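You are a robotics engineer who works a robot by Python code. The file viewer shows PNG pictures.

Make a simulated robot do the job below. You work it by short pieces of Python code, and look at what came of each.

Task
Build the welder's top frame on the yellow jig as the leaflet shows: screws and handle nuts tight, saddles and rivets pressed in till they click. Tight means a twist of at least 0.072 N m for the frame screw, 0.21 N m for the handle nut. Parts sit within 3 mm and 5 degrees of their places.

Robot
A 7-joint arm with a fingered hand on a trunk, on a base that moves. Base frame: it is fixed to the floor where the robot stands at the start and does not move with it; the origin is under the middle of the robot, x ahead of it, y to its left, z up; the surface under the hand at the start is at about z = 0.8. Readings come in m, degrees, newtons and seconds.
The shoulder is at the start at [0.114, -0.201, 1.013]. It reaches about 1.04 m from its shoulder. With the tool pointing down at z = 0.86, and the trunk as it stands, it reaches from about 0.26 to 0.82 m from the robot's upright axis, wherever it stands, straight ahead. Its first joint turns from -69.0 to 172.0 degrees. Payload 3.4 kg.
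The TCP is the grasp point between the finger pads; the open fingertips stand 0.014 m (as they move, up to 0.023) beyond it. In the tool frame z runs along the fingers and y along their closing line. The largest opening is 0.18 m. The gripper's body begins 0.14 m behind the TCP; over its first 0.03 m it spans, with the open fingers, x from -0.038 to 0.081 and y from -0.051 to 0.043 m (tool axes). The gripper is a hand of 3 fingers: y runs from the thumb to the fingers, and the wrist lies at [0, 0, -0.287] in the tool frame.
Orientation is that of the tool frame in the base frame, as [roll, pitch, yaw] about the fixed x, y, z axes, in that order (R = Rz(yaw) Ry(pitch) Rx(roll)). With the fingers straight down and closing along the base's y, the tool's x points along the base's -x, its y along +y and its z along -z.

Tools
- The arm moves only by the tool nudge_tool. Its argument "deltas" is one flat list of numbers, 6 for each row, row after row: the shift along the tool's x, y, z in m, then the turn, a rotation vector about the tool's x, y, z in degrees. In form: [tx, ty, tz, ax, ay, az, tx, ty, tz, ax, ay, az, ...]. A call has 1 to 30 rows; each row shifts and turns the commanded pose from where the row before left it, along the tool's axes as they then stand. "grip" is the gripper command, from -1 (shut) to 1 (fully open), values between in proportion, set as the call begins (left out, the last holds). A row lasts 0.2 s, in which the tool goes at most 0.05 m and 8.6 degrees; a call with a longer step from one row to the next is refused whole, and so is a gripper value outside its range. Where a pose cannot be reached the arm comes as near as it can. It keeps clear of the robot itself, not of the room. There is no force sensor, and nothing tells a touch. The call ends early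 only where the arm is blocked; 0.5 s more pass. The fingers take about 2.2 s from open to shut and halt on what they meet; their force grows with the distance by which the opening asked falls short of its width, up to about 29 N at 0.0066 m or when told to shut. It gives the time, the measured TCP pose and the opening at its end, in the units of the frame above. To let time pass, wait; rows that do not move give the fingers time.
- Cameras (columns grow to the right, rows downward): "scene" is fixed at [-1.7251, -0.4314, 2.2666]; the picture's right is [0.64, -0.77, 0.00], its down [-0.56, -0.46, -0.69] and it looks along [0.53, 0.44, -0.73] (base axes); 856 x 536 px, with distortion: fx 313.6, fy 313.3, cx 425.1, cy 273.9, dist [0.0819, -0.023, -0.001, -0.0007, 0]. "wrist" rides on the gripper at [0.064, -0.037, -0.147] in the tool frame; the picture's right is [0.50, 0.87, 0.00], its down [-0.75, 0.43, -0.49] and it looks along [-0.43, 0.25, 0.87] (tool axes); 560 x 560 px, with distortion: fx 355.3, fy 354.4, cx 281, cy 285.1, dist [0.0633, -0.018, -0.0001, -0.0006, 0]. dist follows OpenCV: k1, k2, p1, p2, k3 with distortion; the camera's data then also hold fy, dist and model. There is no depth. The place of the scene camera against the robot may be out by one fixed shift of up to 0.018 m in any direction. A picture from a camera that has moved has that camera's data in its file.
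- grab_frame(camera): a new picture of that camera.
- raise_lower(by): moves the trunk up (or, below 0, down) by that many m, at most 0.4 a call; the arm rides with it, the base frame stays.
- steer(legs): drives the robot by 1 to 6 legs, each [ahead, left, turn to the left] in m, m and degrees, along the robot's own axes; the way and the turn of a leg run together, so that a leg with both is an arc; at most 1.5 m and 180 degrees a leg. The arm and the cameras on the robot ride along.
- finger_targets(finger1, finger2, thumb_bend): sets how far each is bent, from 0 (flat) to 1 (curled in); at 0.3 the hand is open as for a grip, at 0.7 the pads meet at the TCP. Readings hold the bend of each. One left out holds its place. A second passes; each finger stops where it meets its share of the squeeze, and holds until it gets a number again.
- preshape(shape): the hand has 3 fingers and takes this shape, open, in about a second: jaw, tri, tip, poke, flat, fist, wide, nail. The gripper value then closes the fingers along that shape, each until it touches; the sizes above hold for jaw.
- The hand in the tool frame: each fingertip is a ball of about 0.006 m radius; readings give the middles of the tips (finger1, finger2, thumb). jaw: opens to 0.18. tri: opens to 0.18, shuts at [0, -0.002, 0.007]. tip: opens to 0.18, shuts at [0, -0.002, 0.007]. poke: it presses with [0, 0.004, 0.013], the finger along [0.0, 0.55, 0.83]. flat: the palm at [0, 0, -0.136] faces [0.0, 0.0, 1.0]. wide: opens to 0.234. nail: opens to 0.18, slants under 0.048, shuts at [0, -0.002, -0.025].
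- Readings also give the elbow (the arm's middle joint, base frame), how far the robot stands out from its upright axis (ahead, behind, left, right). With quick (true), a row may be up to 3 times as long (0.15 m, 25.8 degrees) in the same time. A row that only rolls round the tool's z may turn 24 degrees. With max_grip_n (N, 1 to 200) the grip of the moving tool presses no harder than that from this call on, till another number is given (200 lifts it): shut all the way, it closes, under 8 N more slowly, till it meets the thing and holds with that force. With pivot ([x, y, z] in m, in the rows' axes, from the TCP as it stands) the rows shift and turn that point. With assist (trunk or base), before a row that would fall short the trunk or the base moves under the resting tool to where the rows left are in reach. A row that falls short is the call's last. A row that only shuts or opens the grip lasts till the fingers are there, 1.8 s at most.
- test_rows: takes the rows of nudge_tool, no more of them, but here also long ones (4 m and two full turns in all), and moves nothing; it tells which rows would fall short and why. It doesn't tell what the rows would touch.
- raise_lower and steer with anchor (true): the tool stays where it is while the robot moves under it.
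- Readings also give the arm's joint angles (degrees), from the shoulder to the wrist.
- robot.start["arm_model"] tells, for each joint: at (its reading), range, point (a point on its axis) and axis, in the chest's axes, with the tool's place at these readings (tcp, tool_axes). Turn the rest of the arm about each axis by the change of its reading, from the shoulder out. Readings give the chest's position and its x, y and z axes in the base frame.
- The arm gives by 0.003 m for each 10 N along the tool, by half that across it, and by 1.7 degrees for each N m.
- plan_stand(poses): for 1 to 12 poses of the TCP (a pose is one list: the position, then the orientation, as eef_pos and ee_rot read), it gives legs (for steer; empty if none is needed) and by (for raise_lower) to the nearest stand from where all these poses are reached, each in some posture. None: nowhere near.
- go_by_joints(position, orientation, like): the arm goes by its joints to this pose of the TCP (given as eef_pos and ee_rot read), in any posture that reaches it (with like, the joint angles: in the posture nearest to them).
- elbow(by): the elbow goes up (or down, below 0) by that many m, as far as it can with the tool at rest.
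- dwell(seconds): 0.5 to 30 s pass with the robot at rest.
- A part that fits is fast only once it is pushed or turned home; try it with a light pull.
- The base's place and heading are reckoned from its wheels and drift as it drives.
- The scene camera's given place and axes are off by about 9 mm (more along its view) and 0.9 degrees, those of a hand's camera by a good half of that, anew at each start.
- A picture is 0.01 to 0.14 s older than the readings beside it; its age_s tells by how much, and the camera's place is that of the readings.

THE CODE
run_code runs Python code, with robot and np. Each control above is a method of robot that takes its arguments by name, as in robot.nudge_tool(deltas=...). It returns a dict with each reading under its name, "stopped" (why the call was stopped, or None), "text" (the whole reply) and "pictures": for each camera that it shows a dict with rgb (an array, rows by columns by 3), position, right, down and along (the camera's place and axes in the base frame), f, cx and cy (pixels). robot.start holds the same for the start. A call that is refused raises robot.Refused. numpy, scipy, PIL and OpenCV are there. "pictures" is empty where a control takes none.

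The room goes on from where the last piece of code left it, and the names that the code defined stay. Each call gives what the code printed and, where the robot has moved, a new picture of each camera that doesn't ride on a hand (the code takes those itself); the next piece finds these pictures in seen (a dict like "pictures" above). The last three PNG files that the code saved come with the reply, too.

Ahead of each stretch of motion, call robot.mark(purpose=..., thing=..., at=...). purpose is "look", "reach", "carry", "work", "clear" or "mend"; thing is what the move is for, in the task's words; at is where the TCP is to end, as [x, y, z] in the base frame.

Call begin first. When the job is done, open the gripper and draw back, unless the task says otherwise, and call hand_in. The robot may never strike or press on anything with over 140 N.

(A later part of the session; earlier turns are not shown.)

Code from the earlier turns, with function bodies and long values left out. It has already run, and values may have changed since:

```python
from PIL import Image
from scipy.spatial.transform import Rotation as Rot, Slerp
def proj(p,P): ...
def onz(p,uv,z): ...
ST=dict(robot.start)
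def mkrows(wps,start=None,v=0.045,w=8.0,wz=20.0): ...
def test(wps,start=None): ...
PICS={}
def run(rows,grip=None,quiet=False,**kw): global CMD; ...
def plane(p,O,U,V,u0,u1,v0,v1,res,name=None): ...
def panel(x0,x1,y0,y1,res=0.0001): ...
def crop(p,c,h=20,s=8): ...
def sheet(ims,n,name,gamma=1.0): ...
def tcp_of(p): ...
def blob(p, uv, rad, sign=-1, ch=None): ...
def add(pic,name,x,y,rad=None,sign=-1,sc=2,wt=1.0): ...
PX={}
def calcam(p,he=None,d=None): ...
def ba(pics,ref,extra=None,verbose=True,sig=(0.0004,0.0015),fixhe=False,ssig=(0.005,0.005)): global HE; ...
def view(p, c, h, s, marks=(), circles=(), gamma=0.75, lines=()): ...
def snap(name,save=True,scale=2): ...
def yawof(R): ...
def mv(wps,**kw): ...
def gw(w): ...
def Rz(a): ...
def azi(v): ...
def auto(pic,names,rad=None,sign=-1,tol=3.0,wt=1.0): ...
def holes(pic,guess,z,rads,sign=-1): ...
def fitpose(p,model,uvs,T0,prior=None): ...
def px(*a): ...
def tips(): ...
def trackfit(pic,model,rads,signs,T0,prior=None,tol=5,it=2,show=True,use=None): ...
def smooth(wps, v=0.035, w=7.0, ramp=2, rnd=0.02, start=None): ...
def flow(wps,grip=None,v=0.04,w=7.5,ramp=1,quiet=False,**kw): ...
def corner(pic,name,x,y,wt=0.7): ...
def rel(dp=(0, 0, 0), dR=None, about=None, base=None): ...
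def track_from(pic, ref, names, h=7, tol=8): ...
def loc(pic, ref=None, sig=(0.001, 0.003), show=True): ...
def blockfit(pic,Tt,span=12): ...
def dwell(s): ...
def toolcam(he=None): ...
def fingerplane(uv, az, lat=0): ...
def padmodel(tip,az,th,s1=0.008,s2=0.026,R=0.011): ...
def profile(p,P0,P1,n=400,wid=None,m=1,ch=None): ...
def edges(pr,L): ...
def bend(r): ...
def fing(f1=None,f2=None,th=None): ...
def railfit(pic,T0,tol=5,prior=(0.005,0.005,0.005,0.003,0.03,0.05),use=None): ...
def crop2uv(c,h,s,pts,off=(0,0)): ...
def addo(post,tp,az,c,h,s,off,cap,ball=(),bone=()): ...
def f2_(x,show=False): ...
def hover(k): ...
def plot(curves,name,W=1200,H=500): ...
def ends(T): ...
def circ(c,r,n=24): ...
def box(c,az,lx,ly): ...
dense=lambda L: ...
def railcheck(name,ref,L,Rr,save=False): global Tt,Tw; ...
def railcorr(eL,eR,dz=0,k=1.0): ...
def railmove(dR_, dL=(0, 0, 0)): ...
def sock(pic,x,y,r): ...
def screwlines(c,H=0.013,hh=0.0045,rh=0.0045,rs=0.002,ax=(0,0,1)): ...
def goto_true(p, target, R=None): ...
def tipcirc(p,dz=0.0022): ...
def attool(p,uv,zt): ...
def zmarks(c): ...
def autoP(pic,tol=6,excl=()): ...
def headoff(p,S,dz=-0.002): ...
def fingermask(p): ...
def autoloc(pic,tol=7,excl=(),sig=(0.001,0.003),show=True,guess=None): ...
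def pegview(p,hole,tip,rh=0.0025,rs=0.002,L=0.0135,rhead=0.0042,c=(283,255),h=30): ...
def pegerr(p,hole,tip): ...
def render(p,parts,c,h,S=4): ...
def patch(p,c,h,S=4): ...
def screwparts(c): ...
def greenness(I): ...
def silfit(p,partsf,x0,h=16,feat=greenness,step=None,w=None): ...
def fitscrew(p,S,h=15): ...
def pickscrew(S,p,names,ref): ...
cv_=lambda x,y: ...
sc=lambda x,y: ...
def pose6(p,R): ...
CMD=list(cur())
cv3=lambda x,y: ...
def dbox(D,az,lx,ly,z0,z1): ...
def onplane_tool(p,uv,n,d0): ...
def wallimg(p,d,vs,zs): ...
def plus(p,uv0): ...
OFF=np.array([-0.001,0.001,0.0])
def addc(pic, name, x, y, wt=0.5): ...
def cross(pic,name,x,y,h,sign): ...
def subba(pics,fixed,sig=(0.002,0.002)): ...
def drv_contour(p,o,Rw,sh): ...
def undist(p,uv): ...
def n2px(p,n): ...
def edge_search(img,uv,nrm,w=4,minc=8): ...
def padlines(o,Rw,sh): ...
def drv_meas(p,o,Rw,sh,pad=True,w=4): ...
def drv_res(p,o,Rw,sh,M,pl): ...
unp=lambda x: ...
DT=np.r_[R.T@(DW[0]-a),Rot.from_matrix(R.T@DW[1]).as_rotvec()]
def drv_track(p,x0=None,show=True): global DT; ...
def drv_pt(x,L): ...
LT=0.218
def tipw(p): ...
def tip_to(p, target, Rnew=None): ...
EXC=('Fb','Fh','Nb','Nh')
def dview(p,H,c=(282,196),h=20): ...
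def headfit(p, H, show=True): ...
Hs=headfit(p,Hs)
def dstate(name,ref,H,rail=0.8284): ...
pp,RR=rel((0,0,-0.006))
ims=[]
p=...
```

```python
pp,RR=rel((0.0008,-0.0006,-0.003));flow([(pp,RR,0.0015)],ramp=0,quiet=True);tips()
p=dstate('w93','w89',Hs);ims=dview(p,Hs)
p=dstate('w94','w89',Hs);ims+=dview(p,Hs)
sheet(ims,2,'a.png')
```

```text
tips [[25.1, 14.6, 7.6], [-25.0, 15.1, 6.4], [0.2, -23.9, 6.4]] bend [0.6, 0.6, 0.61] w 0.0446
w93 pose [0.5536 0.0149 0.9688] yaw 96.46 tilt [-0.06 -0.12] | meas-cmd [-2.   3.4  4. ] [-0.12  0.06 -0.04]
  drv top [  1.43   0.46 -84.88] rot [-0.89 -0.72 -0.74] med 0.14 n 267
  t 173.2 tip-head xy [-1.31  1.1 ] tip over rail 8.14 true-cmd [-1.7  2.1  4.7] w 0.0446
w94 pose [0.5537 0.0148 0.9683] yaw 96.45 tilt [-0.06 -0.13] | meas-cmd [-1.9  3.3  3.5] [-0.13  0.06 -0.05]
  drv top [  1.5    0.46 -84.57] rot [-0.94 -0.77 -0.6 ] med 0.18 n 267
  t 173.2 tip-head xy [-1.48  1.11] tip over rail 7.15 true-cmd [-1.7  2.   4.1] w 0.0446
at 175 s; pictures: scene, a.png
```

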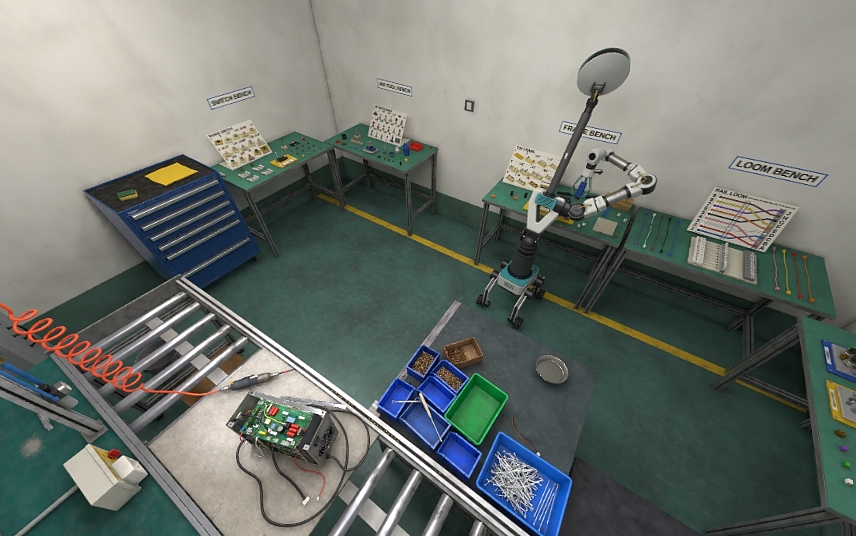

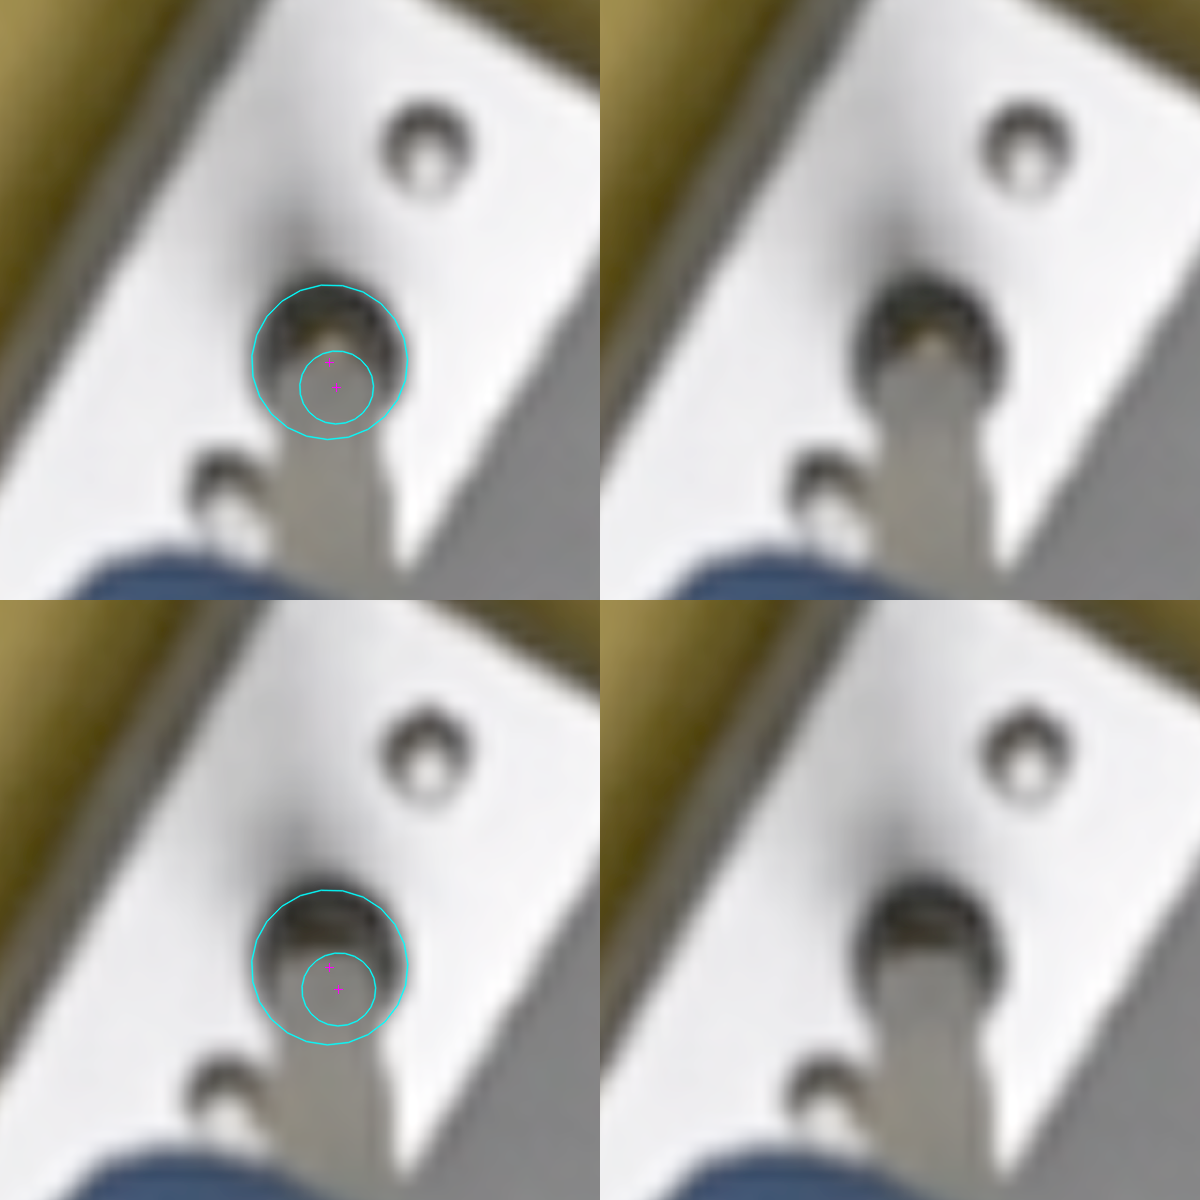

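```python
p=dstate('w95','w89',Hs)
run(np.tile([0,0,0.0004,0,0,0],(10,1)),quiet=True);tips()
p=dstate('w96','w89',Hs);ims=dview(p,Hs-[0,0,0.004])
p=dstate('w97','w89',Hs);ims+=dview(p,Hs-[0,0,0.005])
sheet(ims,2,'a.png')
```

```text
w95 pose [0.5546 0.014  0.9688] yaw 96.37 tilt [-0.07 -0.09] | meas-cmd [-1.1  2.6  3.9] [-0.09  0.07 -0.13]
  drv top [  1.6    0.63 -84.47] rot [-0.91 -0.85 -0.71] med 0.14 n 263
  t 173.2 tip-head xy [-1.29  0.94] tip over rail 6.16 true-cmd [-1.5  1.7  3.2] w 0.0446
   tips [[25.1, 14.6, 7.6], [-25.0, 15.1, 6.4], [0.4, -24.5, 4.5]] bend [0.6, 0.6, 0.61] w 0.0454
w96 pose [0.5546 0.0141 0.9659] yaw 96.44 tilt [ 0.02 -0.09] | meas-cmd [-1.1  2.6  5. ] [-0.09 -0.02 -0.06]
  drv top [  1.9    0.58 -85.03] rot [-0.93 -1.   -0.74] med 0.13 n 265
  t 181.8 tip-head xy [-1.34  1.02] tip over rail 4.83 true-cmd [-1.5  1.4  5.3] w 0.0454
w97 pose [0.5535 0.0138 0.964 ] yaw 96.57 tilt [-0.01 -0.13] | meas-cmd [-2.1  2.3  3.1] [-0.13  0.01  0.07]
  drv top [  1.95   1.47 -84.95] rot [-0.58 -1.18 -8.79] med 0.17 n 269
  t 181.8 tip-head xy [-1.24  1.18] tip over rail 3.48 true-cmd [-1.5  1.1  4. ] w 0.0454
at 184 s; pictures: scene, a.png
```

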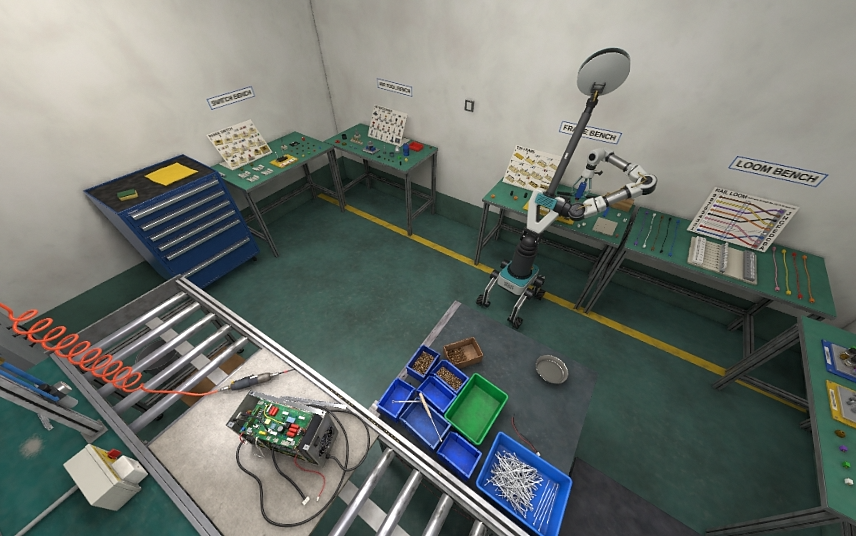

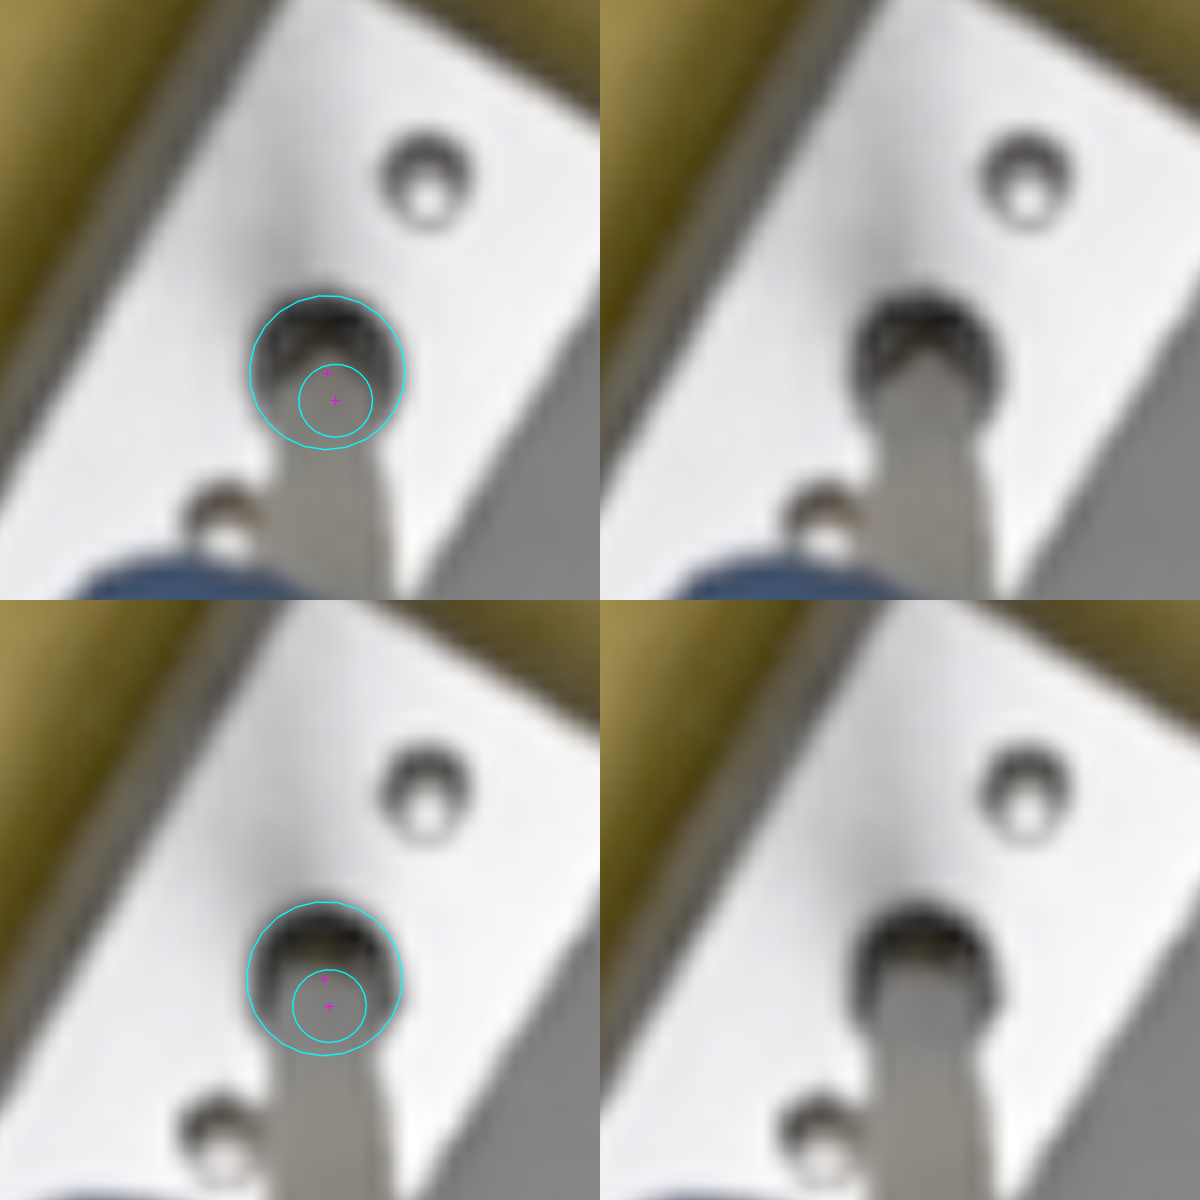

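```python
pa=snap('w98',False);pb=snap('w99',False)
sheet([Image.fromarray(PICS[n]['rgb']) for n in ('w96','w97','w98','w99')],2,'a.png')
```

```text
w98 pose [0.5542 0.0123 0.965 ] yaw 96.88 tilt [ 0.03 -0.13] | meas-cmd [-1.4  0.9  4.2] [-0.13 -0.03  0.38]
w99 pose [0.5542 0.0123 0.965 ] yaw 96.88 tilt [ 0.03 -0.13] | meas-cmd [-1.4  0.9  4.2] [-0.13 -0.03  0.38]
at 186 s; pictures: a.png
```

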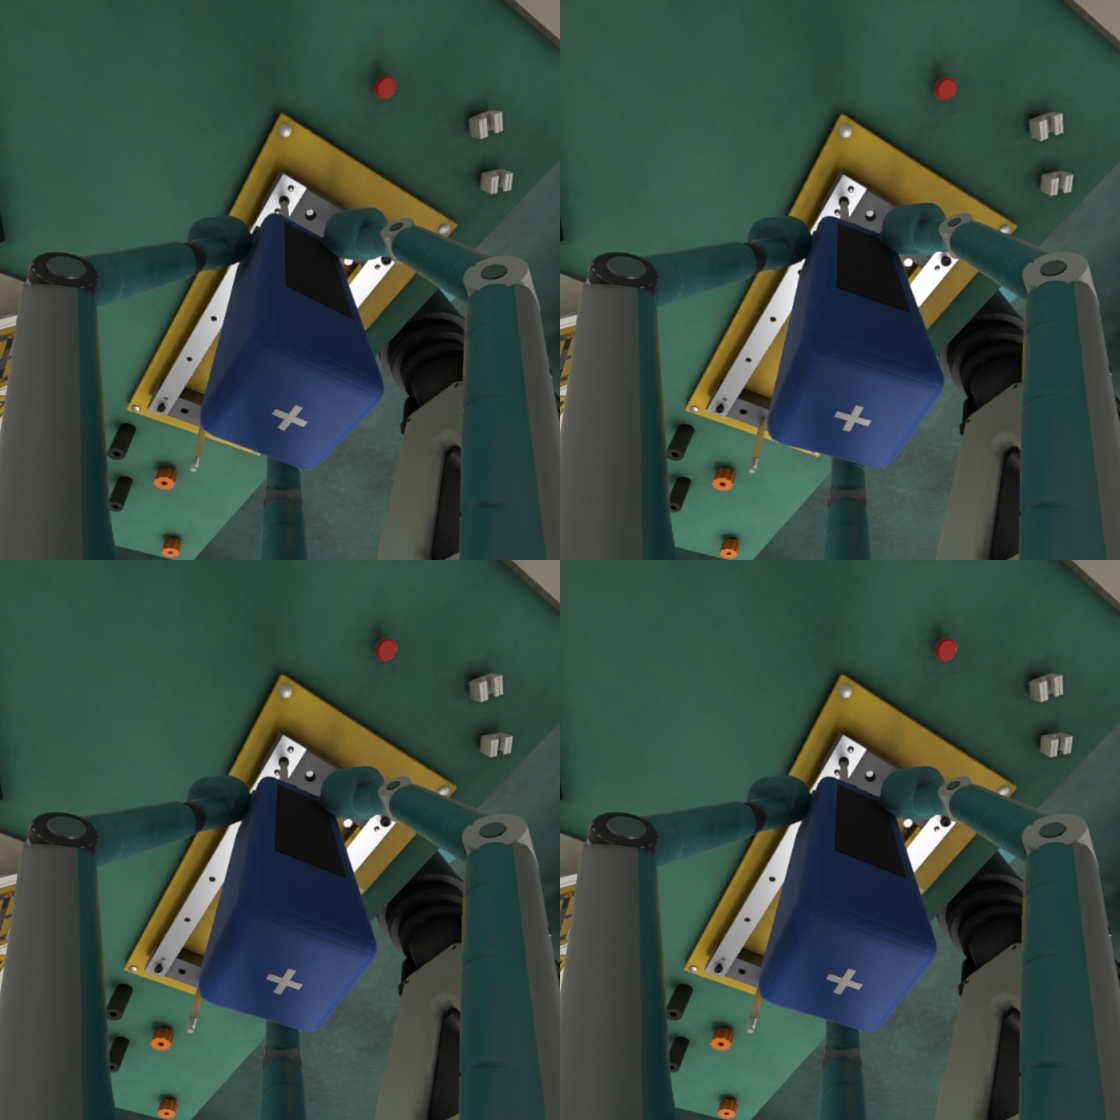

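```python
p=loc('w98','w89');drv_track(p);t=tipw(p);print((t-Hs)*1000,(t[2]-0.8284)*1000)
for n in ('w89','w90','w91','w93','w95','w96','w97','w98'):
    c=PICS[n]['cal'];print(n,'yaw %.2f'%yawof(c['pose'][1]),np.round((c['pose'][0]-PICS[n]['cmd'][0])*1000,1))
sheet(dview(p,Hs-[0,0,0.0053],c=(282,202)),2,'a.png')
```

```text
loc w98 7 feat, med 0.12 corr [-0.22  0.16 -0.35  0.01 -0.02  0.03] true-cmd [-1.6  1.   3.8] []
  drv top [ -0.09  -0.02 -85.15] rot [-1.03 -0.69 -5.84] med 0.15 n 264
[-1.3537  1.2206 -5.7131] 3.4869077256227676
w89 yaw 96.39 [-2.3  1.4  0.6]
w90 yaw 96.40 [-1.1  1.5  1.1]
w91 yaw 96.41 [-1.3  1.4  2.7]
w93 yaw 96.43 [-1.7  2.1  4.7]
w95 yaw 96.43 [-1.5  1.7  3.2]
w96 yaw 96.43 [-1.5  1.4  5.3]
w97 yaw 96.65 [-1.5  1.1  4. ]
w98 yaw 96.91 [-1.6  1.   3.8]
at 186 s; pictures: a.png
```

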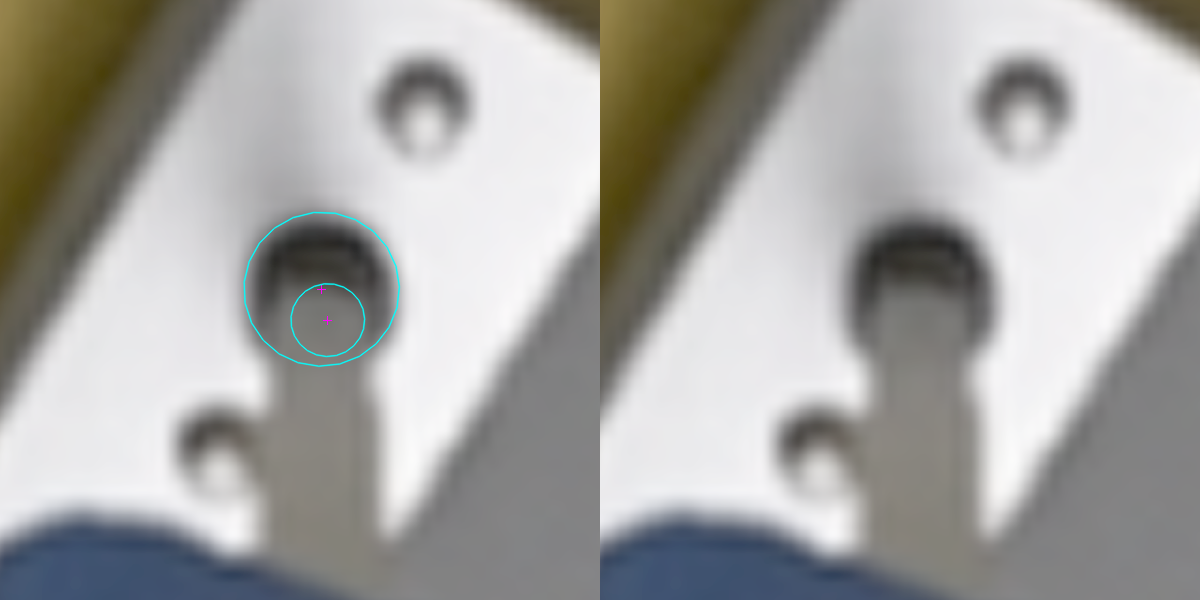

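```python
H2=PX['hRN']+[0,0,0.0077]
a0=CMD[0]+OFF;RR=CMD[1]
# unloaded relation between command and tip, from the hover picture
tipcmd=tipw(PICS['w90']['cal'])*0+np.array([0,0,0])
c90=PICS['w90']['cal'];x90=drv_track(c90,show=False);a,R=c90['pose'];tipcmd=a+R@drv_pt(x90,LT)-PICS['w90']['cmd'][0];print(tipcmd)
tcp_for=lambda T:np.array(T)-tipcmd+OFF
wps=[(a0+[0,0,0.014],RR,0.007),(tcp_for([0.535,-0.012,0.862]),RR),(tcp_for([0.50,-0.022,0.866]),RR),(tcp_for([0.462,-0.012,0.864]),RR),(tcp_for(H2+[0,0,0.022]),RR,0.015)]
test([(w[0]-OFF,w[1]) for w in wps])
robot.mark(purpose='carry',thing='power screwdriver',at=[float(x) for x in wps[-1][0]])
flow(wps,v=0.03);tips()
p=snap('w100',False);p=autoloc('w100',tol=5,excl=EXC,sig=(0.002,0.003));drv_track(p);print(tipw(p)-H2)
H2=headfit(p,H2)
sheet(dview(p,H2),2,'a.png');view(p,(280,280),280,2).save('b.png')
```

```text
[-0.004   0.0009 -0.1334]
every row is in reach
fingertips at the last pose, as now bent (base frame): [[0.441, -0.023, 0.985], [0.435, 0.026, 0.985], [0.476, 0.005, 0.985]]
t 188.3 pos [0.4518, 0.0021, 0.992] rot [179.9, -0.3, -83.6] w 0.0454 q [155.6, 48.9, -89.0, 129.2, -43.2, 98.0, 77.3] stop None
   meas-cmd mm [0.4 1.4 0.4] deg [-0.31  0.07 -0.1 ]
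   tips [[23.1, 13.9, 6.1], [-26.5, 15.3, 7.0], [0.4, -24.5, 4.5]] bend [0.61, 0.6, 0.6] w 0.0454
w100 pose [0.4504 0.0024 0.9922] yaw 96.35 tilt [ 0.1  -0.23] | meas-cmd [-0.9  1.6  0.6] [-0.23 -0.1  -0.15]
  loc w100 7 feat, med 0.37 corr [-0.07  0.3   0.35  0.   -0.06 -0.  ] true-cmd [-1.   1.9  1. ] []
    ['Ff', 'Nd', 'Ne', 'LHN', 'C2', 'C3', 'C4']
  drv top [ -0.99   1.04 -84.11] rot [-0.65 -0.24 -2.8 ] med 0.13 n 256
[-0.0004  0.002   0.0225]
  head [0.4478 0.001  0.8362] off [ 0.42 -0.58  0.  ] r 5.39
at 188 s; pictures: scene, a.png, b.png
```

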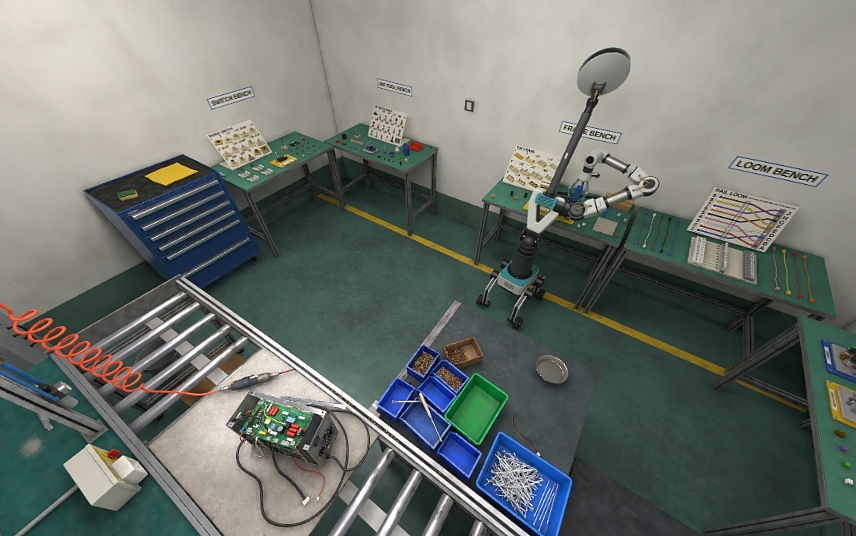

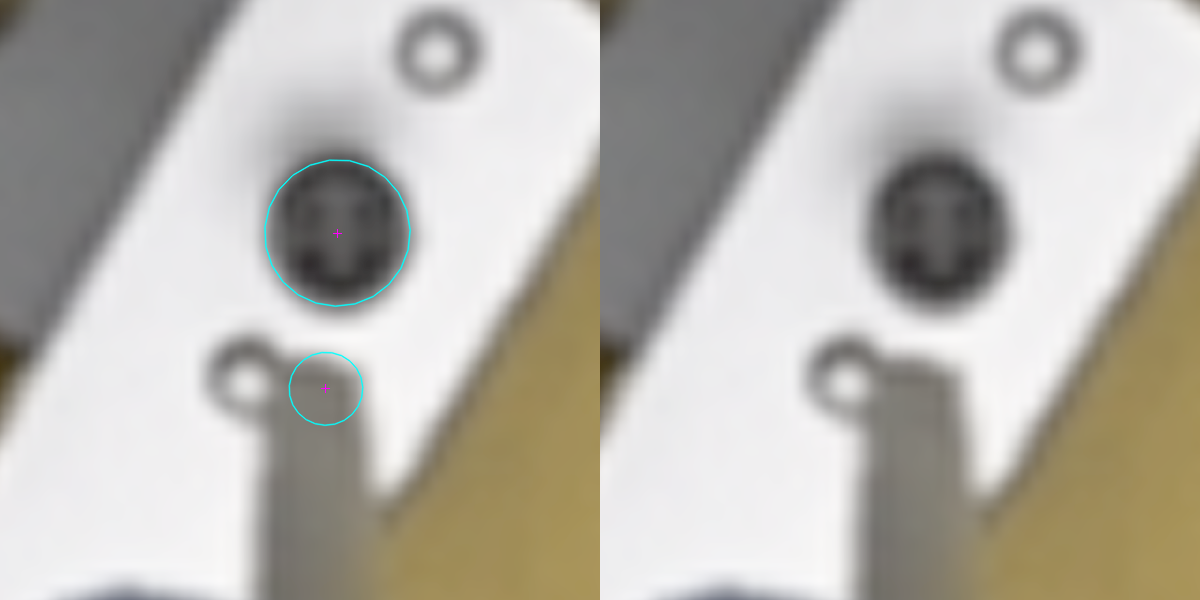

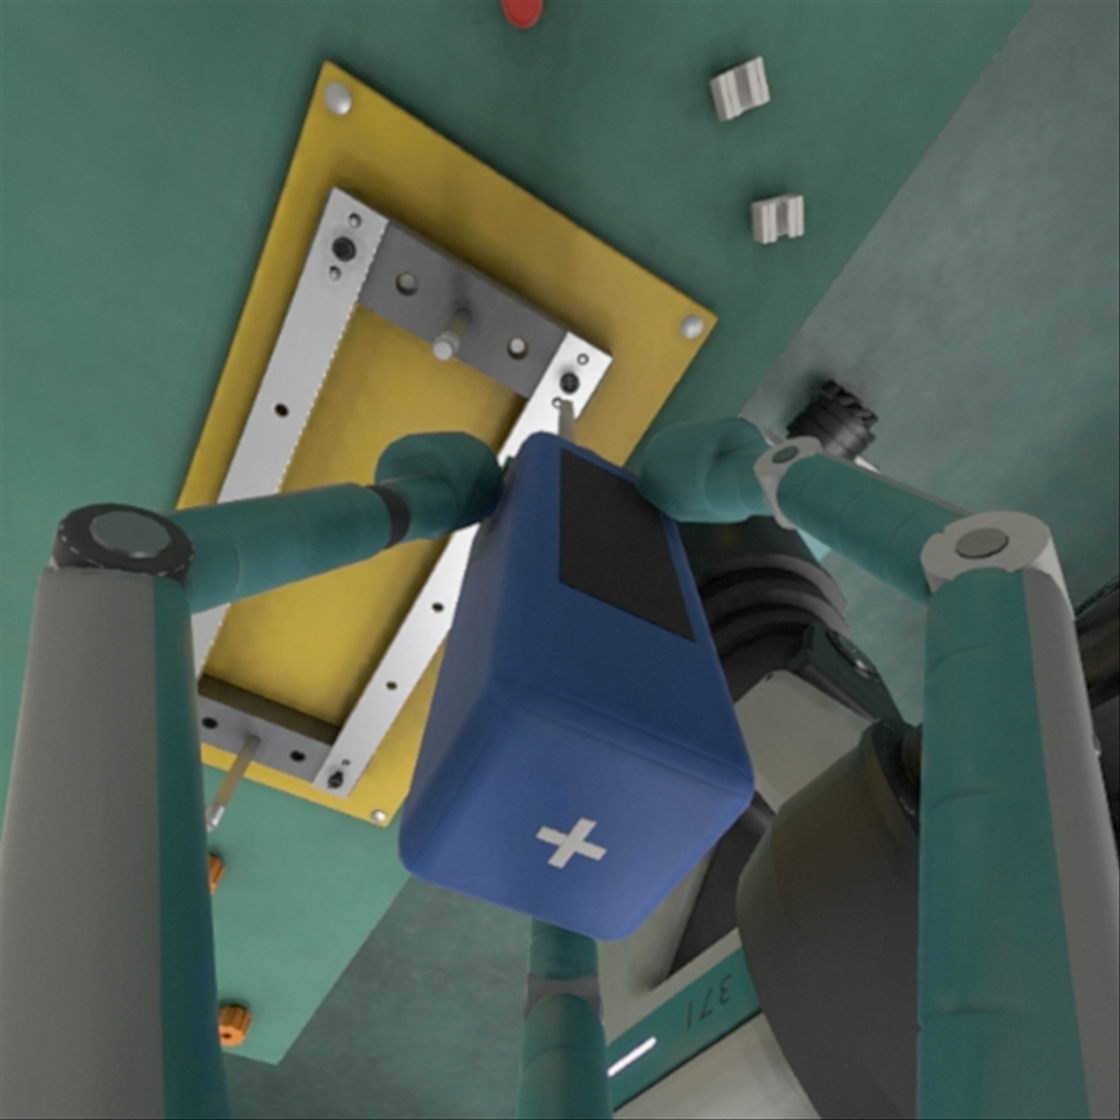

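```python
TB=np.array([-0.00025,-0.00045,0])
def tipw(p): a,R=p['pose'];return a+R@(drv_pt(DT,LT)+TB)
def dr_approach(p,H,name,ref):
    pp,RR=tip_to(p,H+[0,0,0.0025]);flow([(pp,RR,0.01)],ramp=0,quiet=True)
    p=snap(name,False);p=loc(name,ref);drv_track(p);e=tipw(p)-H;print(np.round(e*1000,2));sheet(dview(p,H,c=(282,200)),2,'a.png');return p,e
def dr_drive(p,H,e,extra=0.0):
    # centre, touch, press to start, then feed with the screw
    hz=H[2]-0.8284;d1=e[2]+0.001;d2=0.0038;d3=hz-0.001-0.0035+0.0013+extra
    pp,RR=rel((-e[0],-e[1],-0.0015));rows=[mkrows([(pp-OFF,RR)],v=0.01)[0]]
    n=max(1,int(np.ceil((d1-0.0015+d2)/0.002)));rows.append(np.tile([0,0,(d1-0.0015+d2)/n,0,0,0],(n,1)))
    n=int(np.ceil(d3/0.00026));rows.append(np.tile([0,0,d3/n,0,0,0],(n,1)));rows=np.vstack(rows)
    print('rows',len(rows),'total',(d1+d2+d3)*1000);run(rows);print('cmd z',CMD[0][2])
robot.mark(purpose='work',thing='frame screw',at=[0.451,0.0,0.963])
p,e=dr_approach(p,H2,'w101','w100')
```

```text
w101 pose [ 0.452  -0.0007  0.9724] yaw 96.42 tilt [ 0.19 -0.2 ] | meas-cmd [0.2 1.4 0.8] [-0.2  -0.19 -0.08]
  loc w101 7 feat, med 0.10 corr [-0.74 -0.   -0.05 -0.    0.06 -0.1 ] true-cmd [-0.5  1.4  0.7] []
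  drv top [ -0.26  -0.61 -84.13] rot [-1.91 -0.51 -3.08] med 0.14 n 252
[-2.74 -0.67  2.35]
at 190 s; pictures: scene, a.png
```

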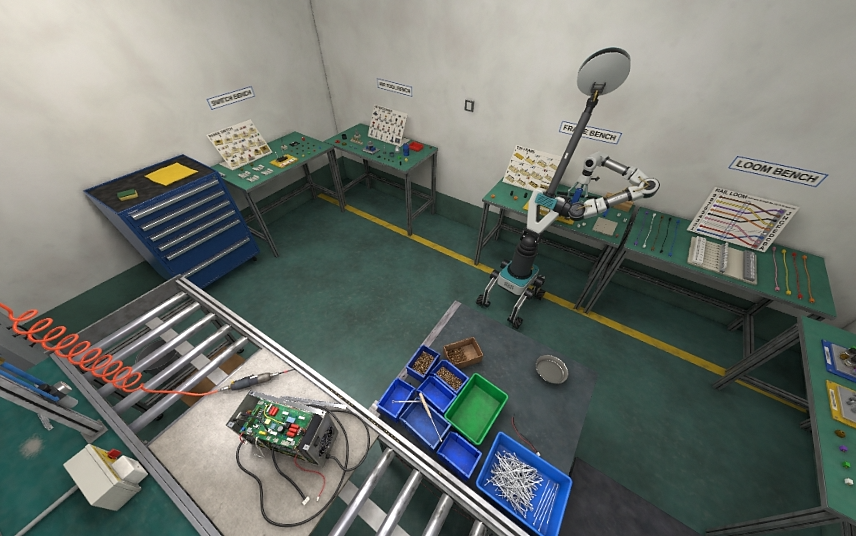

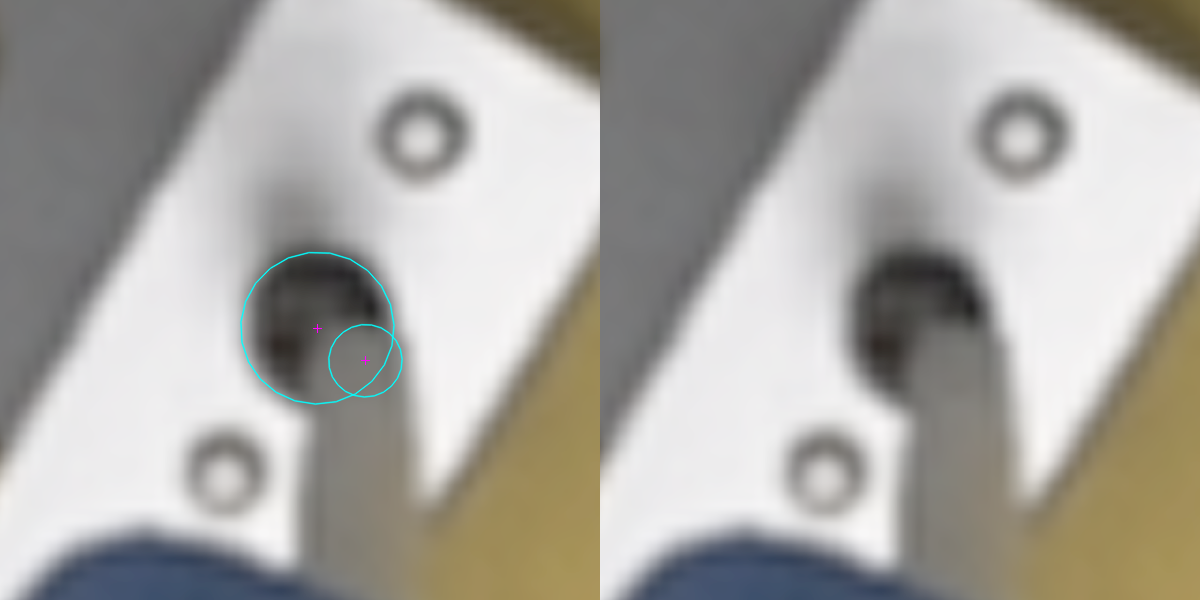

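```python
pp,RR=rel((-e[0],-e[1],0.0));rows=mkrows([(pp-OFF,RR)],v=0.0015)[0]
run(np.vstack([rows,np.zeros((2,6))]),grip=gw(0.028),max_grip_n=14);tips()
p=snap('w102',False);p=loc('w102','w100');drv_track(p);e=tipw(p)-H2;print(np.round(e*1000,2));sheet(dview(p,H2,c=(282,200)),2,'a.png')
sheet([Image.fromarray(PICS[n]['rgb'][150:480,115:445]).resize((660,660)) for n in ('w100','w102')],2,'b.png')
```

```text
t 191.2 pos [0.453, 0.0003, 0.9709] rot [179.8, -0.2, -83.6] w 0.0452 q [153.5, 49.7, -89.7, 131.6, -45.5, 96.3, 77.8] stop None
   meas-cmd mm [-1.5  1.7 -0.7] deg [-0.22  0.18 -0.1 ]
   tips [[24.3, 15.1, 5.7], [-26.2, 15.3, 6.6], [0.3, -22.8, 5.1]] bend [0.61, 0.6, 0.61] w 0.0452
w102 pose [0.4536 0.0004 0.9709] yaw 96.32 tilt [-0.01 -0.2 ] | meas-cmd [-0.9  1.8 -0.7] [-0.2   0.01 -0.18]
  loc w102 7 feat, med 0.06 corr [-0.58  0.23  0.16 -0.02 -0.    0.03] true-cmd [-1.5  2.1 -0.5] []
  drv top [  0.11   0.85 -84.25] rot [-1.41 -0.6  -2.85] med 0.11 n 251
[-0.83  0.75  1.19]
at 191 s; pictures: scene, a.png, b.png
```

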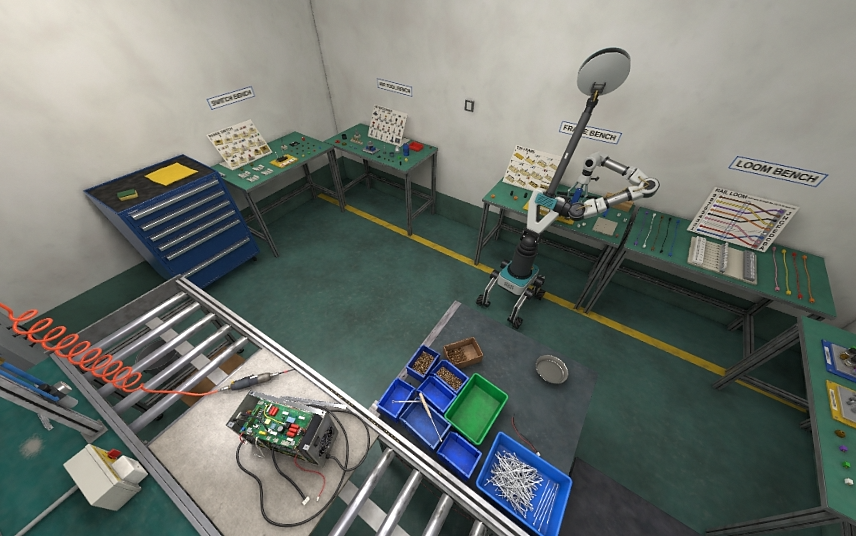

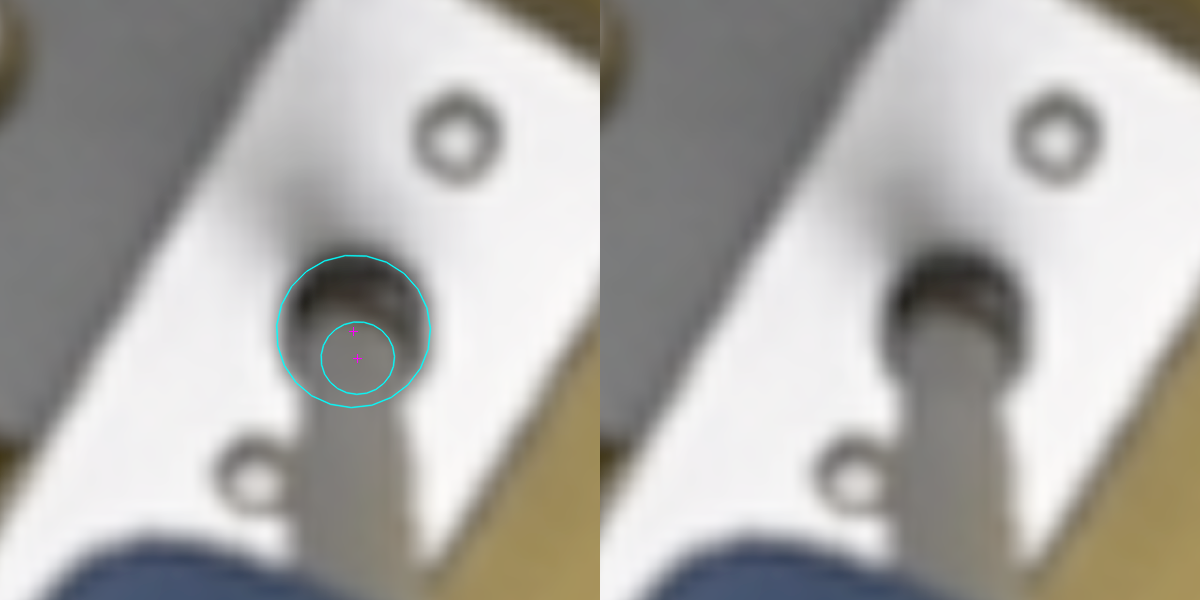

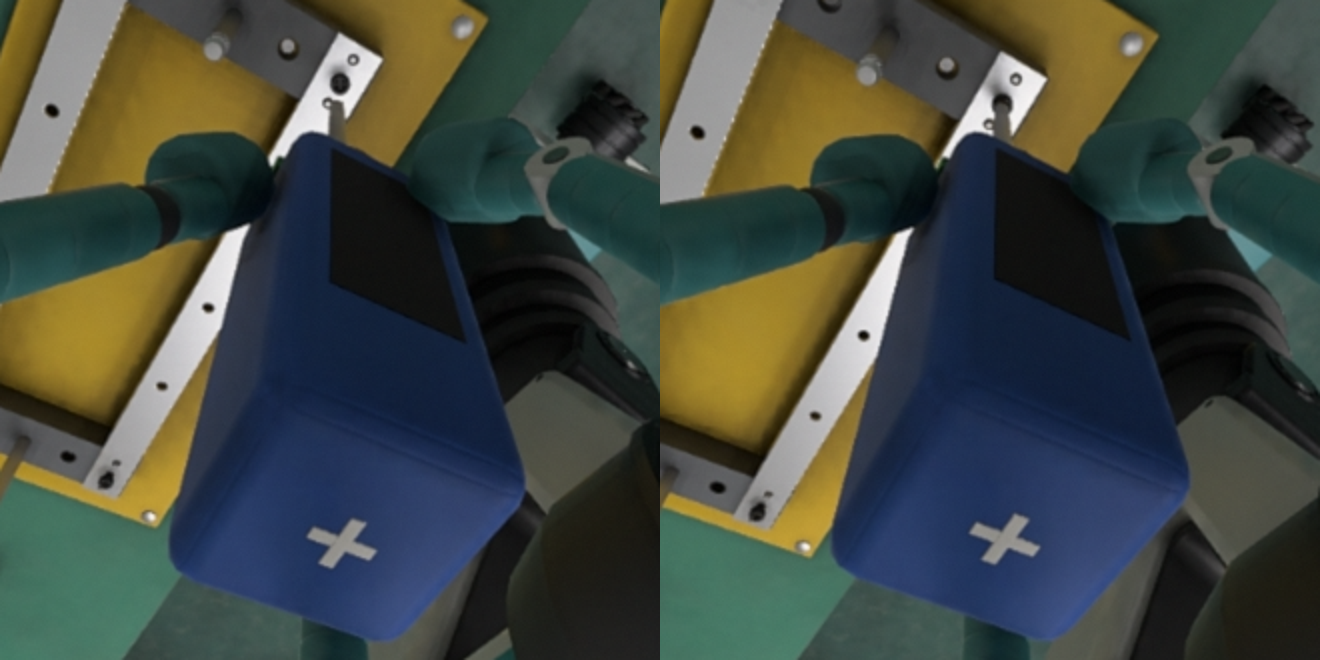

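```python
dr_drive(p,H2,e*[0.6,0.6,1],extra=0.0008);dwell(1.0)
pa=snap('w103',False);pb=snap('w104',False)
for n in ('w103','w104'):
    p=loc(n,'w100',show=False);drv_track(p);t=tipw(p);print(np.round((t-H2)*1000,2),'over rail %.2f'%((t[2]-0.8284)*1000),'yaw %.2f'%yawof(p['pose'][1]),np.round((p['pose'][0]-CMD[0])*1000,1))
sheet(dview(p,H2-[0,0,0.0037],c=(282,202)),2,'a.png')
```

```text
rows 25 total 11.393412224049925
t 196.8 pos [0.454, 0.0, 0.9632] rot [179.7, -0.2, -83.3] w 0.0449 q [152.5, 50.0, -89.9, 132.4, -46.5, 95.7, 77.7] stop None
   meas-cmd mm [-1.   1.9  3. ] deg [-0.23  0.28  0.2 ]
cmd z 0.96021334258543
w103 pose [0.4543 0.0017 0.9623] yaw 96.68 tilt [-0.09  0.02] | meas-cmd [-0.7  3.6  2.1] [0.02 0.09 0.18]
w104 pose [0.4541 0.0012 0.9621] yaw 96.50 tilt [-0.12 -0.03] | meas-cmd [-0.9  3.1  1.9] [-0.03  0.12 -0.  ]
  drv top [ -3.68   2.39 -87.75] rot [ -1.39   0.35 -14.33] med 0.23 n 271
[-1.08  0.71 -4.14] over rail 3.66 yaw 96.62 [-0.8  2.7  2. ]
  drv top [ -4.3   1.6 -88. ] rot [-1.47  0.45 -5.92] med 0.14 n 256
[-1.    0.81 -4.01] over rail 3.79 yaw 96.50 [-1.1  2.3  1.9]
at 199 s; pictures: scene, a.png
```

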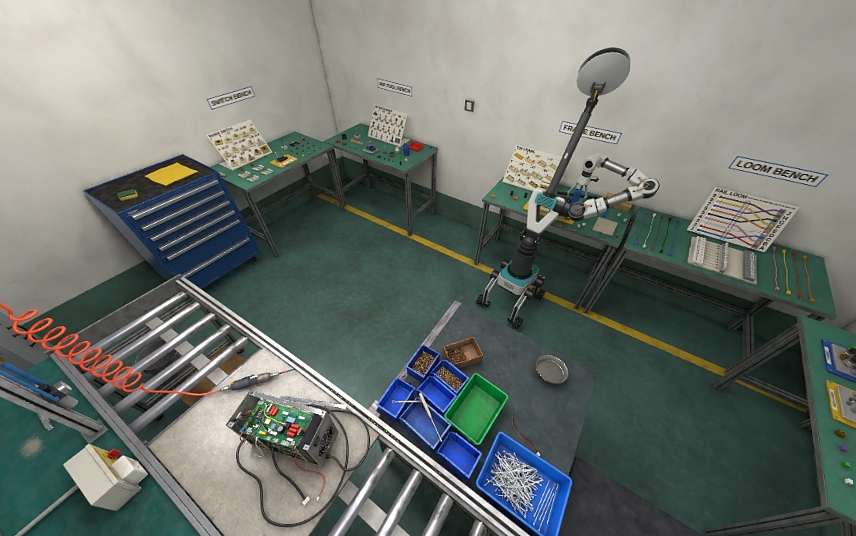

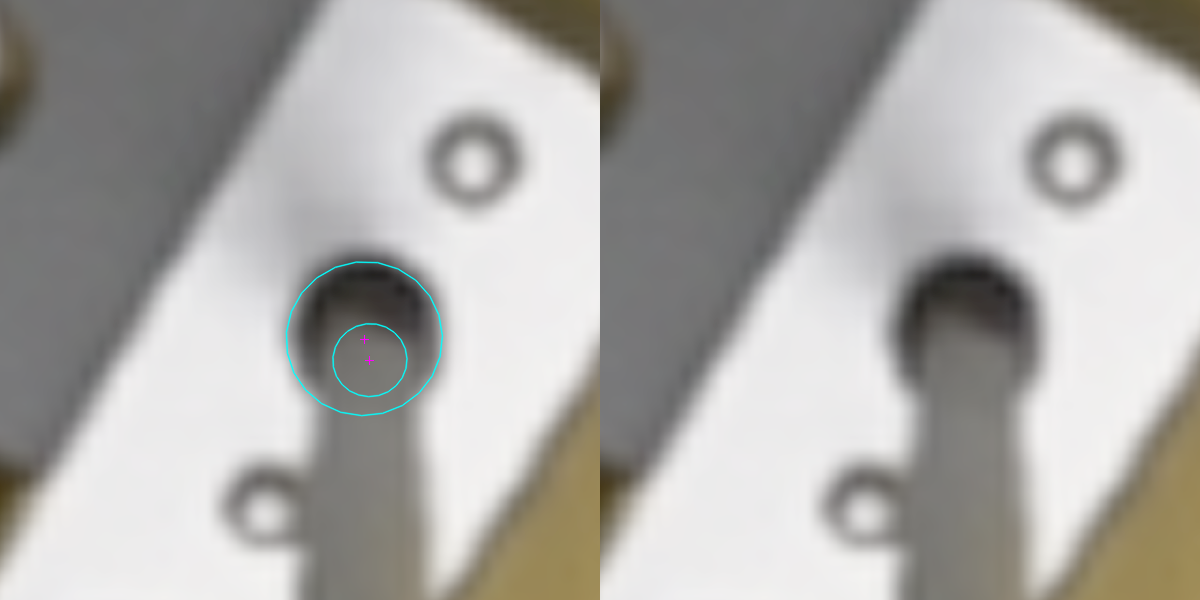

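```python
tips()
H3=PX['hLN']+[0,0,0.0093]
a0=CMD[0]+OFF;RR=CMD[1];a,R=p['pose'];tipcmd=R@(drv_pt(DT,LT)+TB)+[-0.001,0.0018,0.0008-0.001];print(tipcmd)
wps=[(a0+[0,0,0.014],RR,0.007),(tcp_for([0.452,0.03,0.862]),RR),(tcp_for([0.47,0.10,0.866]),RR),(tcp_for([0.455,0.19,0.866]),RR),(tcp_for(H3+[0.006,-0.025,0.026]),RR),(tcp_for(H3+[0,0,0.022]),RR,0.015)]
test([(w[0]-OFF,w[1]) for w in wps])
a,R=p['pose'];o=a+R@DT[:3];Rw=R@Rot.from_rotvec(DT[3:]).as_matrix()
for t in ST['fingertips']: print(np.round(Rw.T@(a+R@(np.array(t)+[0.00055,-0.0002,0.0022])-o)*1000,1))
view(p,(280,300),180,3,gamma=0.6,circles=tipcirc(p)).save('a.png')
```

```text
tips [[21.2, 14.3, 5.2], [-28.1, 14.8, 6.2], [0.3, -22.8, 5.1]] bend [0.62, 0.59, 0.61] w 0.0451
[-0.0081  0.0033 -0.1301]
every row is in reach
fingertips at the last pose, as now bent (base frame): [[0.413, 0.248, 0.982], [0.409, 0.297, 0.982], [0.446, 0.274, 0.983]]
[24.  12.6 95.9]
[-25.1   8.   96.5]
[  7.  -26.4  94.7]
at 201 s; pictures: scene, a.png
```

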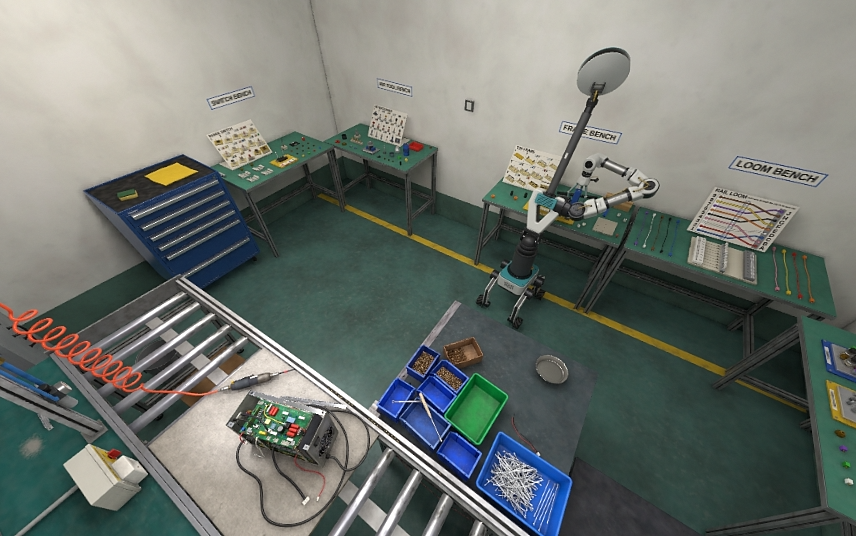

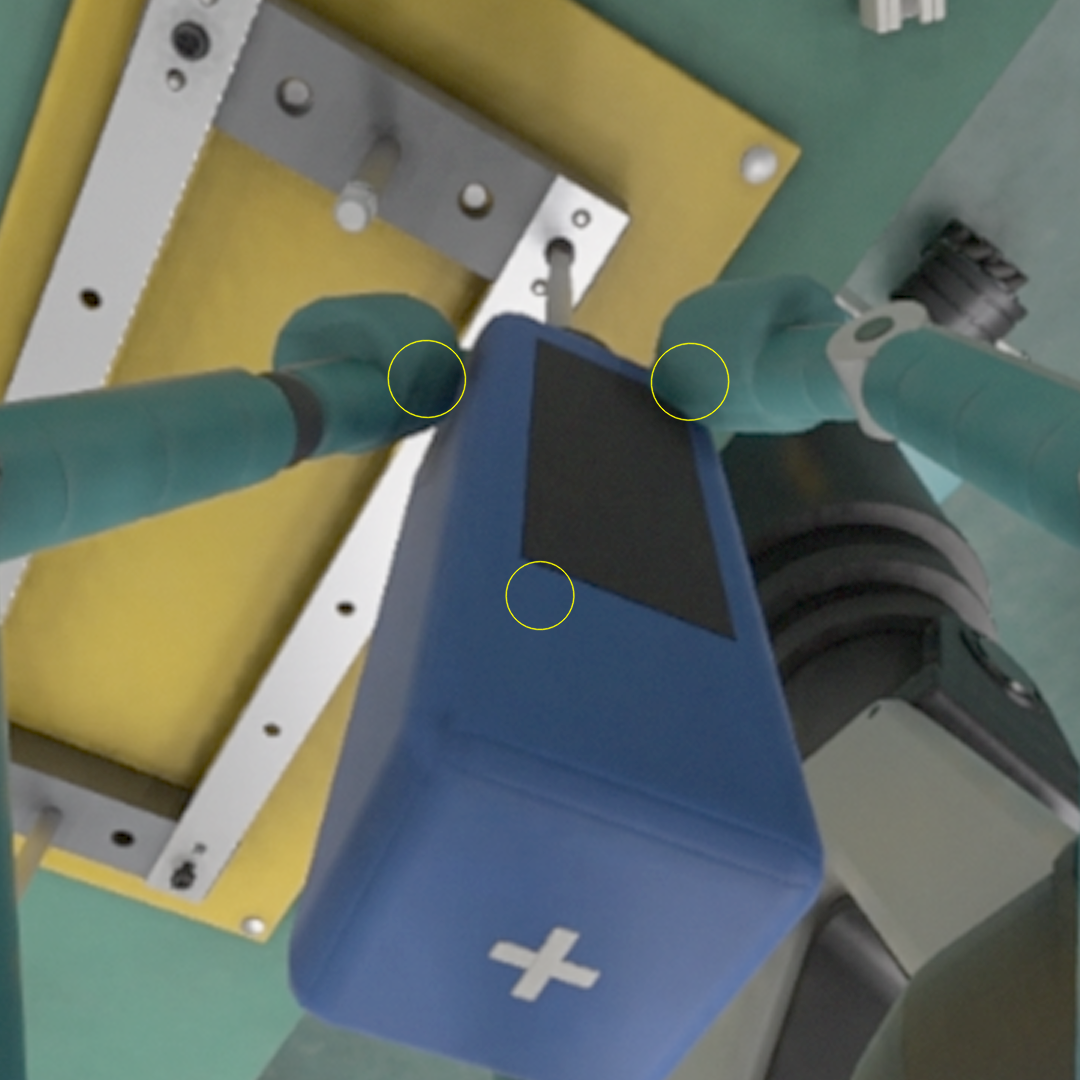

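```python
robot.mark(purpose='carry',thing='power screwdriver',at=[float(x) for x in wps[-1][0]])
flow(wps,v=0.035);tips()
p=snap('w105',False);p=autoloc('w105',tol=5,excl=EXC,sig=(0.002,0.003));drv_track(p);print(tipw(p)-H3)
H3=headfit(p,H3)
sheet(dview(p,H3),2,'a.png');view(p,(280,280),280,2).save('b.png')
```

```text
t 204.2 pos [0.4258, 0.2713, 0.9884] rot [-179.8, -0.2, -83.5] w 0.043 q [153.1, 3.3, -84.9, 105.6, -45.5, 85.2, 95.7] stop None
   meas-cmd mm [ 1.7  1.1 -1.5] deg [-0.18 -0.22  0.  ]
   tips [[23.5, 14.1, 7.0], [-25.1, 15.2, 5.1], [0.0, -20.8, 5.3]] bend [0.61, 0.6, 0.62] w 0.043
w105 pose [0.4238 0.2718 0.9877] yaw 96.34 tilt [ 0.33 -0.1 ] | meas-cmd [-0.4  1.6 -2.3] [-0.1  -0.33 -0.16]
  loc w105 6 feat, med 0.16 corr [ 0.02  0.53 -1.14 -0.16  0.03  0.08] true-cmd [-0.4  2.1 -3.4] [('C1', 1.2)]
    ['Fd', 'Nd', 'Ne', 'C1', 'sp1', 'nut1']
  drv top [ -1.09   3.86 -87.45] rot [-0.69 -0.15 -5.3 ] med 0.14 n 267
[ 0.0022 -0.0006  0.0181]
  head [0.4153 0.2768 0.8378] off [-0.81  3.32  0.  ] r 6.95
at 204 s; pictures: scene, a.png, b.png
```

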